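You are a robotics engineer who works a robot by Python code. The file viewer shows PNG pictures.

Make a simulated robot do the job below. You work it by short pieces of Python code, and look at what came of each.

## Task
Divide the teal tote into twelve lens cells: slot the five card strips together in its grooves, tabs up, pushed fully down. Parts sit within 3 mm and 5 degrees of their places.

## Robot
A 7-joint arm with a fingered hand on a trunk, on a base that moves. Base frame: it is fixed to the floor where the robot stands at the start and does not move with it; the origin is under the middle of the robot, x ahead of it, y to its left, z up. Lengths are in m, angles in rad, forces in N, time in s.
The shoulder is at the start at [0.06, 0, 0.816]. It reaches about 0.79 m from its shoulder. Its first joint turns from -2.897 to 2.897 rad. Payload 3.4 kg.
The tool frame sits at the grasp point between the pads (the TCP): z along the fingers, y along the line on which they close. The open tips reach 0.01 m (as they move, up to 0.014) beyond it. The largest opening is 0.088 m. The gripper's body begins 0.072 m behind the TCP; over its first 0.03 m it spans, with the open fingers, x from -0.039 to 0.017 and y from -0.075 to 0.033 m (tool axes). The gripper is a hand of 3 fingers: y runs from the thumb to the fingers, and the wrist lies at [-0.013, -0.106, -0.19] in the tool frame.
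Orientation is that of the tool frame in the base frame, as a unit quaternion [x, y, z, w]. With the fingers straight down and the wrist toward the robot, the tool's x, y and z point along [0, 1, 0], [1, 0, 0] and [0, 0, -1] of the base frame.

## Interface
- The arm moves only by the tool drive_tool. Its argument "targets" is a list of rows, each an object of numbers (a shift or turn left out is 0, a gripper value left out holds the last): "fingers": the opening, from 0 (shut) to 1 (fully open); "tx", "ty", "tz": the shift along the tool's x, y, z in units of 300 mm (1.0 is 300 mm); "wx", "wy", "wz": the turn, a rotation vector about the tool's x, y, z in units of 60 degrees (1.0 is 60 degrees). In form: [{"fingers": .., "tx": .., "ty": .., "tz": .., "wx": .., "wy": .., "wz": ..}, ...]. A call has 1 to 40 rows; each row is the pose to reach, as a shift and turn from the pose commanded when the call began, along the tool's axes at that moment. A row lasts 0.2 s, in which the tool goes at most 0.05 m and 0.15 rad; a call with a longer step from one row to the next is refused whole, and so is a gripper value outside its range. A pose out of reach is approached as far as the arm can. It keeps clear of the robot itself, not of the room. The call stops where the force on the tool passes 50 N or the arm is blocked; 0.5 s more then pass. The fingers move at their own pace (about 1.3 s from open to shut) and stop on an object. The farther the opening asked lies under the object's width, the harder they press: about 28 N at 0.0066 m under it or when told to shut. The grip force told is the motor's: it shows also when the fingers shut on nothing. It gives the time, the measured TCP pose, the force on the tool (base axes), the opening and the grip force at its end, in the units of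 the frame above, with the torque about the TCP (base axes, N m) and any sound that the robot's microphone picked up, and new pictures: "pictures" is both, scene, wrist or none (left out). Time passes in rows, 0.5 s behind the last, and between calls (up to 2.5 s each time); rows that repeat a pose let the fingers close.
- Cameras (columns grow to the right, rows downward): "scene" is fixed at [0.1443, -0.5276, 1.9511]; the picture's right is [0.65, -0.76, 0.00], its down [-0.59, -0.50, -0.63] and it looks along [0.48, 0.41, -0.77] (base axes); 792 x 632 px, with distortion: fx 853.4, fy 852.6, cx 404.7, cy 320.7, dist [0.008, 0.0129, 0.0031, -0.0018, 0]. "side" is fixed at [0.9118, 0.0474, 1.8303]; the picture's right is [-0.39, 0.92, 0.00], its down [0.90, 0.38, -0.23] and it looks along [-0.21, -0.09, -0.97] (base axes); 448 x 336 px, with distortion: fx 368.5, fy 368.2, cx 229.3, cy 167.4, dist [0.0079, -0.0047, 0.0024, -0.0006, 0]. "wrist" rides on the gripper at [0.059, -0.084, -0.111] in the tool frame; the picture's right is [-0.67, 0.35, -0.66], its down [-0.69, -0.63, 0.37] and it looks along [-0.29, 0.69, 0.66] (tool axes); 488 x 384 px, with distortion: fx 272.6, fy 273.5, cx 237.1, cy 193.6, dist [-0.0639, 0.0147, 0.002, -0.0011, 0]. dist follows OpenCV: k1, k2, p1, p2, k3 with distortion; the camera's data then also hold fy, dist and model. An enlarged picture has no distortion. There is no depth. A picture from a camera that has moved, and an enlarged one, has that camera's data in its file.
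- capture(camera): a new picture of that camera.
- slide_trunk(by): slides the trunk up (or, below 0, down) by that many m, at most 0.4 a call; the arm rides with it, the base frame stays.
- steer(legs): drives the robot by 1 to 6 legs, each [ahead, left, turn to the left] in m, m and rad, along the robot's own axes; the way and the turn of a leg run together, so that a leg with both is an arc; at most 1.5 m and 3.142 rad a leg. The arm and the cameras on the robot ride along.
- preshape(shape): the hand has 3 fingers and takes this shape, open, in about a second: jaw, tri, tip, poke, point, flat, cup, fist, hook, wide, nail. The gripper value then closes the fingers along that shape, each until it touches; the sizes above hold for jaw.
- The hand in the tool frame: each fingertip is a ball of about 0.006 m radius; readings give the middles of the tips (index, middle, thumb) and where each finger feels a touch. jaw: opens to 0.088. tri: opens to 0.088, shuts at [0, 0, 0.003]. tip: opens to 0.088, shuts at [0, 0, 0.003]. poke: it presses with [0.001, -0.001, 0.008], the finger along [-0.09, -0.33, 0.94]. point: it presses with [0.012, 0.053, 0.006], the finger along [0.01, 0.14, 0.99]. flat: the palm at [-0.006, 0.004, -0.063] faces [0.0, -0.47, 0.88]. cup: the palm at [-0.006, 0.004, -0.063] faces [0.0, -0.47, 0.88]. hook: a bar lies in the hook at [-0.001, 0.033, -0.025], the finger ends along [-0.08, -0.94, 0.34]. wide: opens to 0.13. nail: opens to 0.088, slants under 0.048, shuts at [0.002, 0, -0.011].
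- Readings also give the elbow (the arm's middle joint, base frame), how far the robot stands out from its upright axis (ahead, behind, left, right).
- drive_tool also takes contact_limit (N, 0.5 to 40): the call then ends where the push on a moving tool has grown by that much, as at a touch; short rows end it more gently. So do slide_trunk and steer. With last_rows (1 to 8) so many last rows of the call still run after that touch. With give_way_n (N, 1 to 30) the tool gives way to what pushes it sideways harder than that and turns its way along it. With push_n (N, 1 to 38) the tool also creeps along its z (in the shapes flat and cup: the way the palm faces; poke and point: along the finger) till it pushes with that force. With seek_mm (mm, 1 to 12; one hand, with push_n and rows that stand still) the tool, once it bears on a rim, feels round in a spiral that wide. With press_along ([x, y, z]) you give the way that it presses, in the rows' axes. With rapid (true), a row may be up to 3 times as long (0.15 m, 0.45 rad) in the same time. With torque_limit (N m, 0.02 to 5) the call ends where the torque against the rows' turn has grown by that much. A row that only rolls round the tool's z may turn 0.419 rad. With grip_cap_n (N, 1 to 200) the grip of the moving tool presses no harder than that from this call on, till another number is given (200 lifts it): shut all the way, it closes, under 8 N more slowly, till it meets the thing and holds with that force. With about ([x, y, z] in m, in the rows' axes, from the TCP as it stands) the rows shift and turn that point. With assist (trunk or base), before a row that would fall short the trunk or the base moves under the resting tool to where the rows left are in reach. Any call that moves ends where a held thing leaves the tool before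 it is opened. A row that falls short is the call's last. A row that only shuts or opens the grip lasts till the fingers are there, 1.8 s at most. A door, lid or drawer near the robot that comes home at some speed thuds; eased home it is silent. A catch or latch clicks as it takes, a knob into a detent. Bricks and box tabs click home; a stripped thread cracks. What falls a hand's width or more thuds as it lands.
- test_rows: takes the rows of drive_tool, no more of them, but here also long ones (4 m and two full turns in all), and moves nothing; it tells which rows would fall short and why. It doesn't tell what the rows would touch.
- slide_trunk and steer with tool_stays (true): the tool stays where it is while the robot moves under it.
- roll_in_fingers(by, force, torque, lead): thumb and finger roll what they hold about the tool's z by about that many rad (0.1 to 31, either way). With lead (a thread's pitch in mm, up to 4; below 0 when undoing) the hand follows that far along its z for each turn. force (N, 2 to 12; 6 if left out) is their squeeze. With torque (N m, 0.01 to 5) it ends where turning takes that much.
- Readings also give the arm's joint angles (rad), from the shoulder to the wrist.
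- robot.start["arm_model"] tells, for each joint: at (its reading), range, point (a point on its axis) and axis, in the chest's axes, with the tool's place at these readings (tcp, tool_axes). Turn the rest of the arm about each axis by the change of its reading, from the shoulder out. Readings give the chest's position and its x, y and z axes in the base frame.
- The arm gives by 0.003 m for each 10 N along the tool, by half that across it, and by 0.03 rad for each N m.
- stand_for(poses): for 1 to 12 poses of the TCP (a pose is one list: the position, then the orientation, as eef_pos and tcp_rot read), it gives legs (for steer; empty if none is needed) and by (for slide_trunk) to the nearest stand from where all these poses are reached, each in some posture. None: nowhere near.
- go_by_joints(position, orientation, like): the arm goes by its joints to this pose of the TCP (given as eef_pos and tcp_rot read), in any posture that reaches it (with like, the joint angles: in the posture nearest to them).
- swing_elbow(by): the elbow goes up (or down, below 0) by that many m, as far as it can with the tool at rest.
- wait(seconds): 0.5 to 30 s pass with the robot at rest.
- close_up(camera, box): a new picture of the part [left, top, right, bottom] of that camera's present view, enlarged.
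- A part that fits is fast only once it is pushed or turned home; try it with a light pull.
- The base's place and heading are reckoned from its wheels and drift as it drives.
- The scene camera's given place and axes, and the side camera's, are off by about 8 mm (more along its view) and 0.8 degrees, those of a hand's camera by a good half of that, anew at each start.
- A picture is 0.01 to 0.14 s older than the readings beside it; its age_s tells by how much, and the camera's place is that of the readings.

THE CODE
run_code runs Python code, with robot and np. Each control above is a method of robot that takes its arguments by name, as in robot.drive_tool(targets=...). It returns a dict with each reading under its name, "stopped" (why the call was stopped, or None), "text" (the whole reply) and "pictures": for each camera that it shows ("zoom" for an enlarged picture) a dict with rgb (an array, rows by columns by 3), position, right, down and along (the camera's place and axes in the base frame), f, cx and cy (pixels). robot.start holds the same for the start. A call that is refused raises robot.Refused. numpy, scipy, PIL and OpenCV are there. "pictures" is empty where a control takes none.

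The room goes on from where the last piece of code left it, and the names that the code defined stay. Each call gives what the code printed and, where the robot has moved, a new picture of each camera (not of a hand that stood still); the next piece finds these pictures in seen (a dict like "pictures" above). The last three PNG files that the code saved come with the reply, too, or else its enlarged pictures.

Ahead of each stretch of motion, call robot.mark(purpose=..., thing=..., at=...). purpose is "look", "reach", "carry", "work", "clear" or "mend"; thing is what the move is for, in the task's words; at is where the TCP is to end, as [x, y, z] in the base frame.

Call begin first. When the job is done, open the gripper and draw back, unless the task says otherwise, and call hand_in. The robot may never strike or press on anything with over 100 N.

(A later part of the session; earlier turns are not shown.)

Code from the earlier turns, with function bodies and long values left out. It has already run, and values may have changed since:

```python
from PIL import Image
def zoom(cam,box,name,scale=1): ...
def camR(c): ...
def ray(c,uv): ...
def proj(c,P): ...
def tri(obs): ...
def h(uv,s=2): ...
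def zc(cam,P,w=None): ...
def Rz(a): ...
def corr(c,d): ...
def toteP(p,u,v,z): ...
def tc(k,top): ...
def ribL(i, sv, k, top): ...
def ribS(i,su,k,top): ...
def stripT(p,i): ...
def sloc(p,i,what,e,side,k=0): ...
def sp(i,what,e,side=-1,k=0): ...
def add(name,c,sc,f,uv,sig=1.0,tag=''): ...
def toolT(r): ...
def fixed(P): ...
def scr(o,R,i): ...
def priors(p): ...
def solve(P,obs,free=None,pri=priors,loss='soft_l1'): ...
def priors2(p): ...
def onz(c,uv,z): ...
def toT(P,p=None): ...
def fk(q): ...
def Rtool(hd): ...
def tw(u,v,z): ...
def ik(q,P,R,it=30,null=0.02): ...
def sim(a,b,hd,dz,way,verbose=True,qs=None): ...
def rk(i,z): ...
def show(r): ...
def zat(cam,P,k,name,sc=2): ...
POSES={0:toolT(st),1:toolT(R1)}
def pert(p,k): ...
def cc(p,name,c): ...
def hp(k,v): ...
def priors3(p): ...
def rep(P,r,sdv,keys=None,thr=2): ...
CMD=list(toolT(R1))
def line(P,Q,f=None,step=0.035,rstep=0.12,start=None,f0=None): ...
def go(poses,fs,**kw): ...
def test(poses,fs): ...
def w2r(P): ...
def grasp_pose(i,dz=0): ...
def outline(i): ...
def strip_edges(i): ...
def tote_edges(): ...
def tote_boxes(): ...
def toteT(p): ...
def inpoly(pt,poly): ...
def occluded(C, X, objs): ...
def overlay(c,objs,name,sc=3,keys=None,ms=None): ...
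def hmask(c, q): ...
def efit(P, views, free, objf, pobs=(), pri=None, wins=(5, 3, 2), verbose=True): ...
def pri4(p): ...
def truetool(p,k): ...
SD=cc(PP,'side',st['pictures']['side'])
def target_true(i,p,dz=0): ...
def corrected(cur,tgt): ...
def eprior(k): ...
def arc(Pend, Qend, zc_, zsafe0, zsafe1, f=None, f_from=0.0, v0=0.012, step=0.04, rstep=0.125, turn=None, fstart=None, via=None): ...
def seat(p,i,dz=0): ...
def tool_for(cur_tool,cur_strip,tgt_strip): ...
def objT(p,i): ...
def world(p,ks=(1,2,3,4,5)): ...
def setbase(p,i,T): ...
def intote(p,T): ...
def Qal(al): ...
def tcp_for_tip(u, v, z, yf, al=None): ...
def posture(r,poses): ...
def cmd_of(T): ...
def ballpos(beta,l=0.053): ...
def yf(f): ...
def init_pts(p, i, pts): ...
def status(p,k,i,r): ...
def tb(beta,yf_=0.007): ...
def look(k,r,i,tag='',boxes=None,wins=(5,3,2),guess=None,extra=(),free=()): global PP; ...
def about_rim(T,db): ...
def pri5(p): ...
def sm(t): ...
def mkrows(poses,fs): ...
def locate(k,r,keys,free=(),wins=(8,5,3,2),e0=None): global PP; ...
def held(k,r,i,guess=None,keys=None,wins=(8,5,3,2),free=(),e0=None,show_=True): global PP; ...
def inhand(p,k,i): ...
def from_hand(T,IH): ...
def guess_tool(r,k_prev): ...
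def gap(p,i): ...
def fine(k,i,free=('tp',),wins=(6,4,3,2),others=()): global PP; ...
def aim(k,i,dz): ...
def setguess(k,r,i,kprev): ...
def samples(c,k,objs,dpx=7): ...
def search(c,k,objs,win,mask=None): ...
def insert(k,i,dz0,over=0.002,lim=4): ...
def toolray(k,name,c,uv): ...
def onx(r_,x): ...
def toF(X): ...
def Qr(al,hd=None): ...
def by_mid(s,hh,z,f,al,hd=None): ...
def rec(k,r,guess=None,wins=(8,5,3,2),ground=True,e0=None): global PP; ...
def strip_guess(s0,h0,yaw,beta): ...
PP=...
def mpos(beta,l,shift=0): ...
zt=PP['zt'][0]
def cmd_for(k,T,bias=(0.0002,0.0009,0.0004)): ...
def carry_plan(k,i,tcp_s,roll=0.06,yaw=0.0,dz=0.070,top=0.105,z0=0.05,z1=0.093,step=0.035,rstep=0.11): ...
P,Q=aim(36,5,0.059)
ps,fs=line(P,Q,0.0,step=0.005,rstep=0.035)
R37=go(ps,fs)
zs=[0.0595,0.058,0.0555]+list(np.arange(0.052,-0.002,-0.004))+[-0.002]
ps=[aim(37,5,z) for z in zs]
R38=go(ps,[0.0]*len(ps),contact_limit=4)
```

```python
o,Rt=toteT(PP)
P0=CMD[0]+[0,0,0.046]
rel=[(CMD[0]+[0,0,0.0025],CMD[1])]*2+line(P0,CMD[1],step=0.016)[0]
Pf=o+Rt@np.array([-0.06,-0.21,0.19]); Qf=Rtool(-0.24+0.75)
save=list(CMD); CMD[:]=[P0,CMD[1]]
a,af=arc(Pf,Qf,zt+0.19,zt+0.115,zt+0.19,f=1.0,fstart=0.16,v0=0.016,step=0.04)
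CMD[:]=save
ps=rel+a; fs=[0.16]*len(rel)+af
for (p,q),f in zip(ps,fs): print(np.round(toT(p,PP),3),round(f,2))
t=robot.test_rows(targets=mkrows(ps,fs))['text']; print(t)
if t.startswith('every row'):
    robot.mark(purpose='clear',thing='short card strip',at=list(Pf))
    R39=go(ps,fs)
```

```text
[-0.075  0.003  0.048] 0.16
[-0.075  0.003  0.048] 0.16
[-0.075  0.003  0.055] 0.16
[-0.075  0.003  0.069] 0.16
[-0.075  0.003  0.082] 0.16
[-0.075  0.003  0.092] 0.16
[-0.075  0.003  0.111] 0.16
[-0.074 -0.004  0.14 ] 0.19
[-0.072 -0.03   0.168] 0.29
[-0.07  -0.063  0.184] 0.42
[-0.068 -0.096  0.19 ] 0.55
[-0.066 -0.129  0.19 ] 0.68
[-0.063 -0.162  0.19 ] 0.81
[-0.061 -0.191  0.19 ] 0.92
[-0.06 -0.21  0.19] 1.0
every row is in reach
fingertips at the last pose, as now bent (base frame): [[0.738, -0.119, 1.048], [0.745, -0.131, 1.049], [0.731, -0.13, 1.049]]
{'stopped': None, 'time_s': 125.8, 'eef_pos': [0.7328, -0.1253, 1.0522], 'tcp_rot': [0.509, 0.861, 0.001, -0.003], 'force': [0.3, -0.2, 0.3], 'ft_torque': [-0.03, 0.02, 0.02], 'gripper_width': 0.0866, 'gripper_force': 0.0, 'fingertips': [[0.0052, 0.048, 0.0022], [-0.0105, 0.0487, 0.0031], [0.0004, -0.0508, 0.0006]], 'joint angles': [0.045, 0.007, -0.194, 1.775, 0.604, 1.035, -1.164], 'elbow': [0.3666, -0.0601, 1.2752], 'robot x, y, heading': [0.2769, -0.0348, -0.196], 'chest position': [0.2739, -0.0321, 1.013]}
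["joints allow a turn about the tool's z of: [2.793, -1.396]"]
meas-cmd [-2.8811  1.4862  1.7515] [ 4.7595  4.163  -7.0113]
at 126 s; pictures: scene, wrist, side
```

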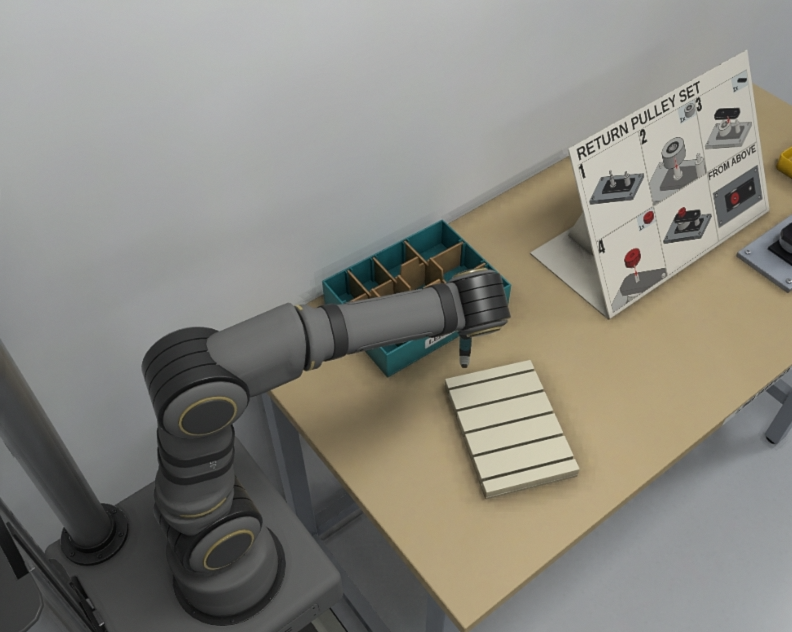

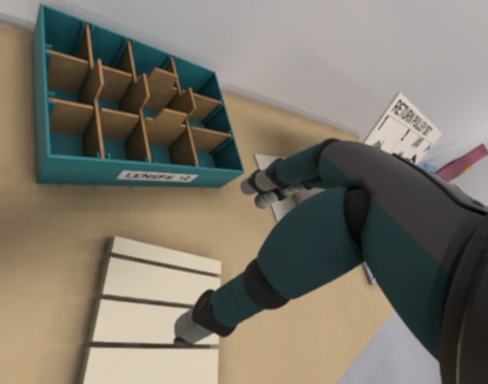

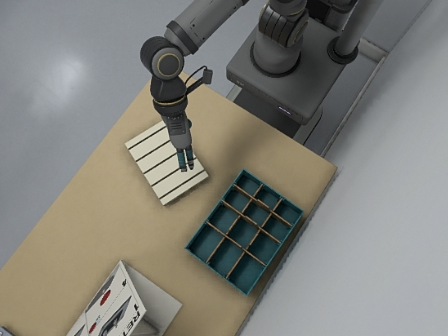

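```python
POSES[39]=toolT(R39); PP['e39']=np.zeros(6)
for j in (1,2,3,4,5): setbase(PP,j,seat(PP,j,0))
ks=['tote',1,2,3,4,5]
cu=lambda cam,box: robot.close_up(camera=cam,box=box)['pictures']['zoom']
w0=cu('wrist',[15,0,265,197]); w1=cu('wrist',[25,0,175,118]); w2=cu('wrist',[25,80,175,198]); w3=cu('wrist',[110,55,260,173])
sd=cu('side',zc('side',proj(SD,toteT(PP)[0]+[0,0,0.04])[0],2.5))
sds=[cu('side',zc('side',proj(SD,toteT(PP)[0]+toteT(PP)[1]@[u,v,0.05])[0],4.5)) for u in(-0.06,0.06) for v in(-0.045,0.045)]
sc=cu('scene',zc('scene',(415,285),4.0))
PP,_=efit(PP,[('wrist39',w0,['tote'],1.0)],['e39'],world,pri=eprior(39),wins=(10,6,3,2))
V=[('wrist39',w,ks,1.2) for w in(w0,w1,w2,w3)]+[('side',s,ks,1.0) for s in [sd]+sds]+[('scene',sc,ks,1.5)]
PP,sdv=efit(PP,V,['e39','tp']+['f%d'%j for j in(1,2,3,4,5)],world,pri=lambda p:np.r_[eprior(39)(p),np.concatenate([p['f%d'%j]/[.02,.02,.02,.3,.3,.3] for j in(1,2,3,4,5)])],wins=(4,3,2),verbose=False)
print('tote',PP['tp'])
for j in (1,4,2,3,5): print(j,end=' '); gap(PP,j)
overlay(cc(PP,'wrist39',w0),world(PP),'z_wrist',3,[1,2,3,4,5])
Image.fromarray(sd['rgb']).resize((1344,999),Image.BICUBIC).save('z_side.png')
s0=Image.fromarray(robot.start['pictures']['scene']['rgb']); s1=Image.fromarray(robot.capture(camera='scene')['pictures']['scene']['rgb'])
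im=Image.new('RGB',(1584,632)); im.paste(s0,(0,0)); im.paste(s1,(792,0)); im.save('z_before_after.png')
```

```text
[('wrist39', 'tote', 410, 0.27)]
tote [ 0.844   0.0629 -0.2401]
1 ends vs seat (mm; along, across, up): [array([-0. , -0.2,  0. ]), array([-0. ,  0.3, -0. ])] rot (mrad) [-2.8  0.1  2.4]
4 ends vs seat (mm; along, across, up): [array([-0. , -0.7,  0.1]), array([-0. ,  0. ,  0.1])] rot (mrad) [-2.4 -0.2  3.2]
2 ends vs seat (mm; along, across, up): [array([-0.3, -0.4,  0.1]), array([-0.3, -0.4,  0. ])] rot (mrad) [-0.7  0.4  0.4]
3 ends vs seat (mm; along, across, up): [array([0.6, 0. , 0.1]), array([ 0.6, -0.3, -0.1])] rot (mrad) [ 0.   1.1 -1.5]
5 ends vs seat (mm; along, across, up): [array([ 0. , -0.3, -0. ]), array([ 0. , -0.2, -0. ])] rot (mrad) [-0.3  0.   0.8]
at 126 s; pictures: z_wrist.png, z_side.png, z_before_after.png
```

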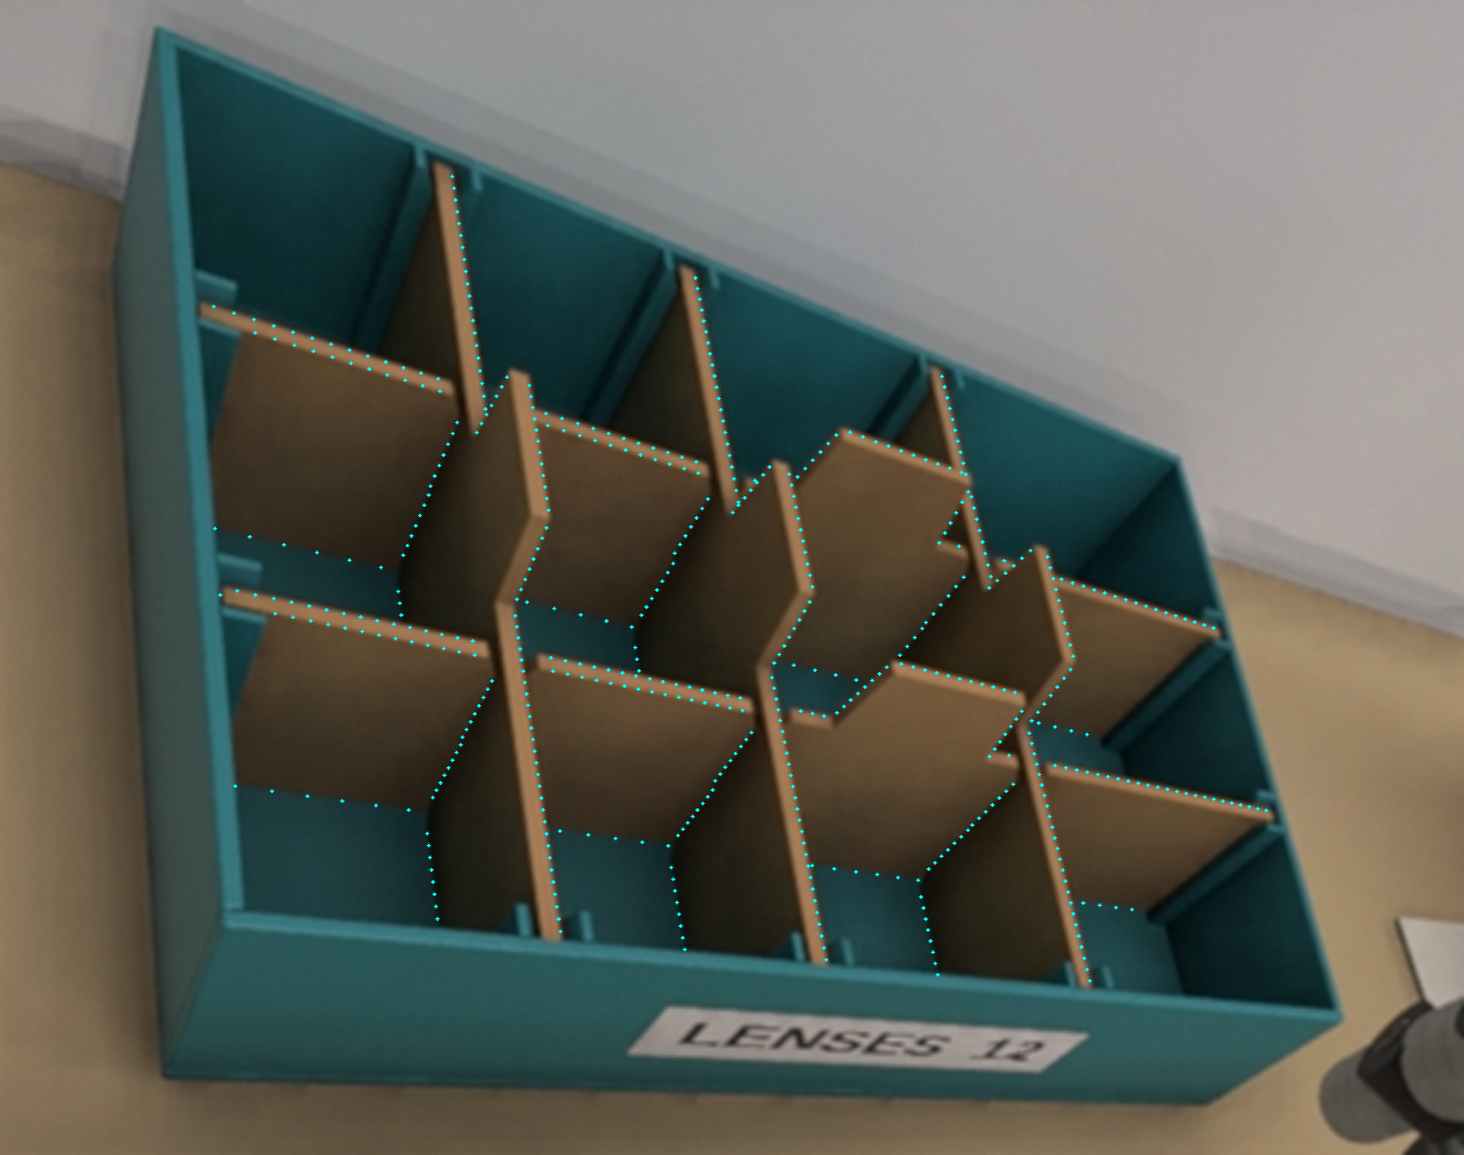

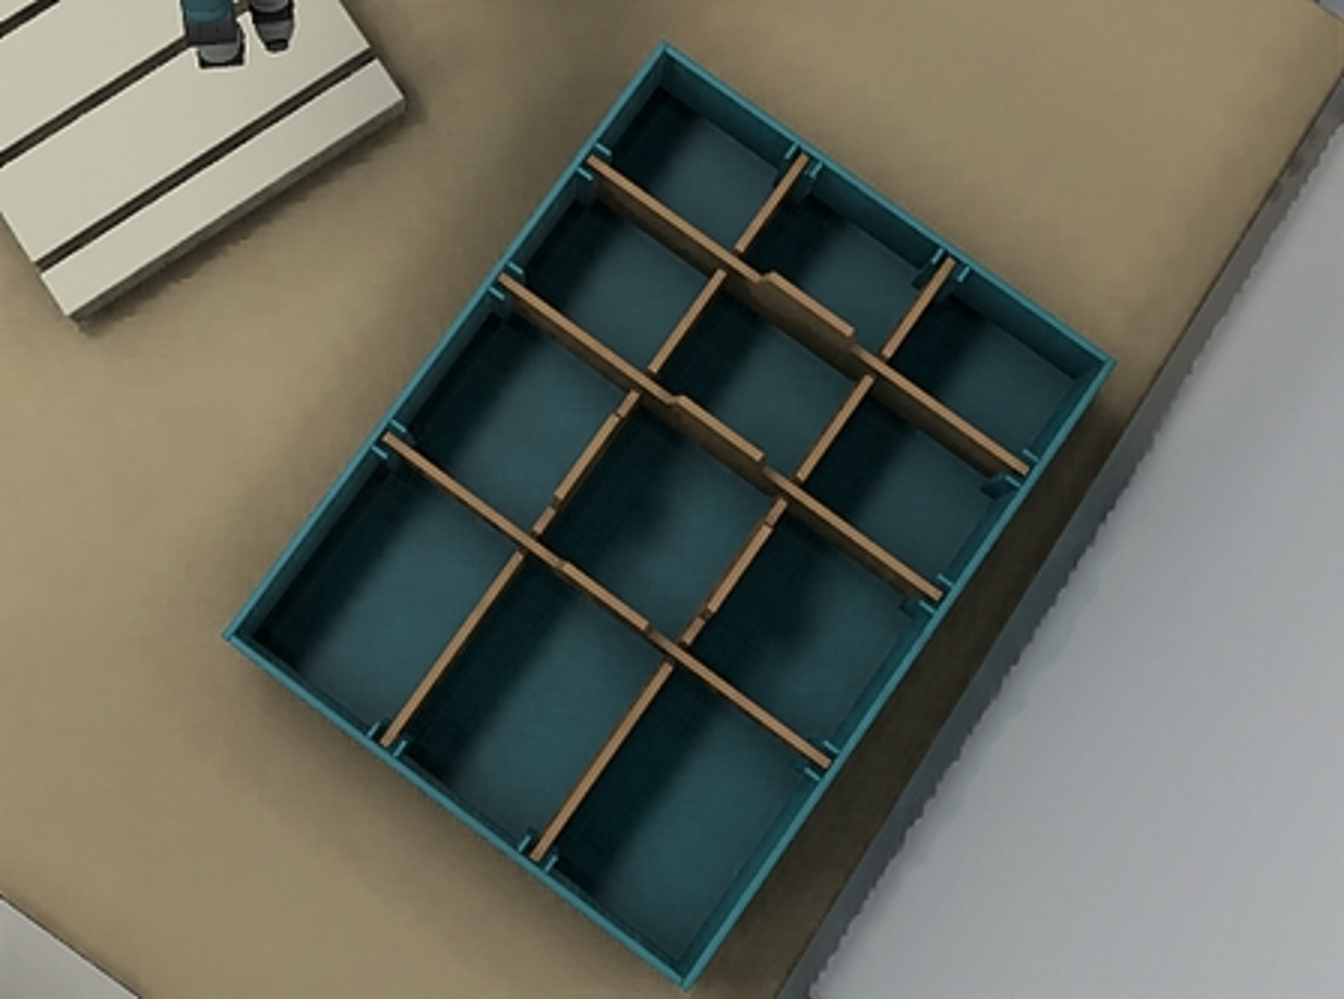

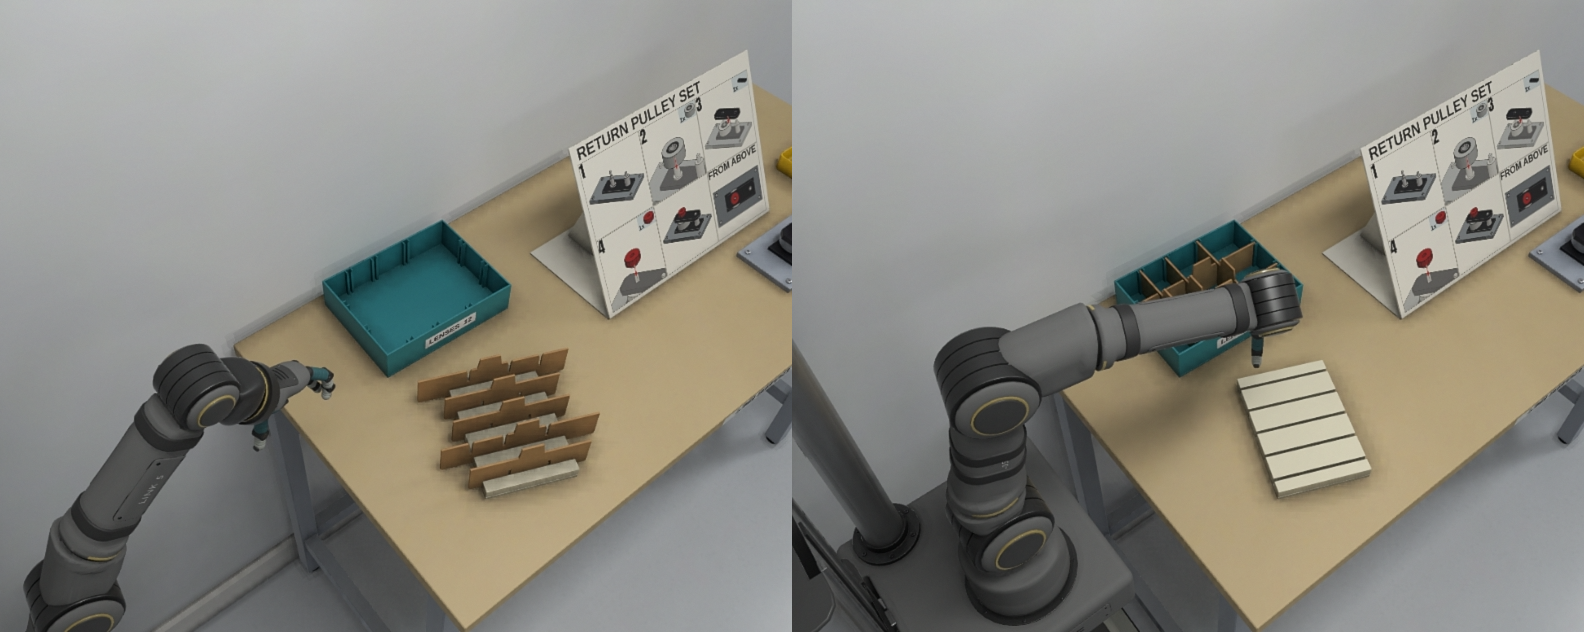

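Request:
hand_in()

```text
Handed in.
```

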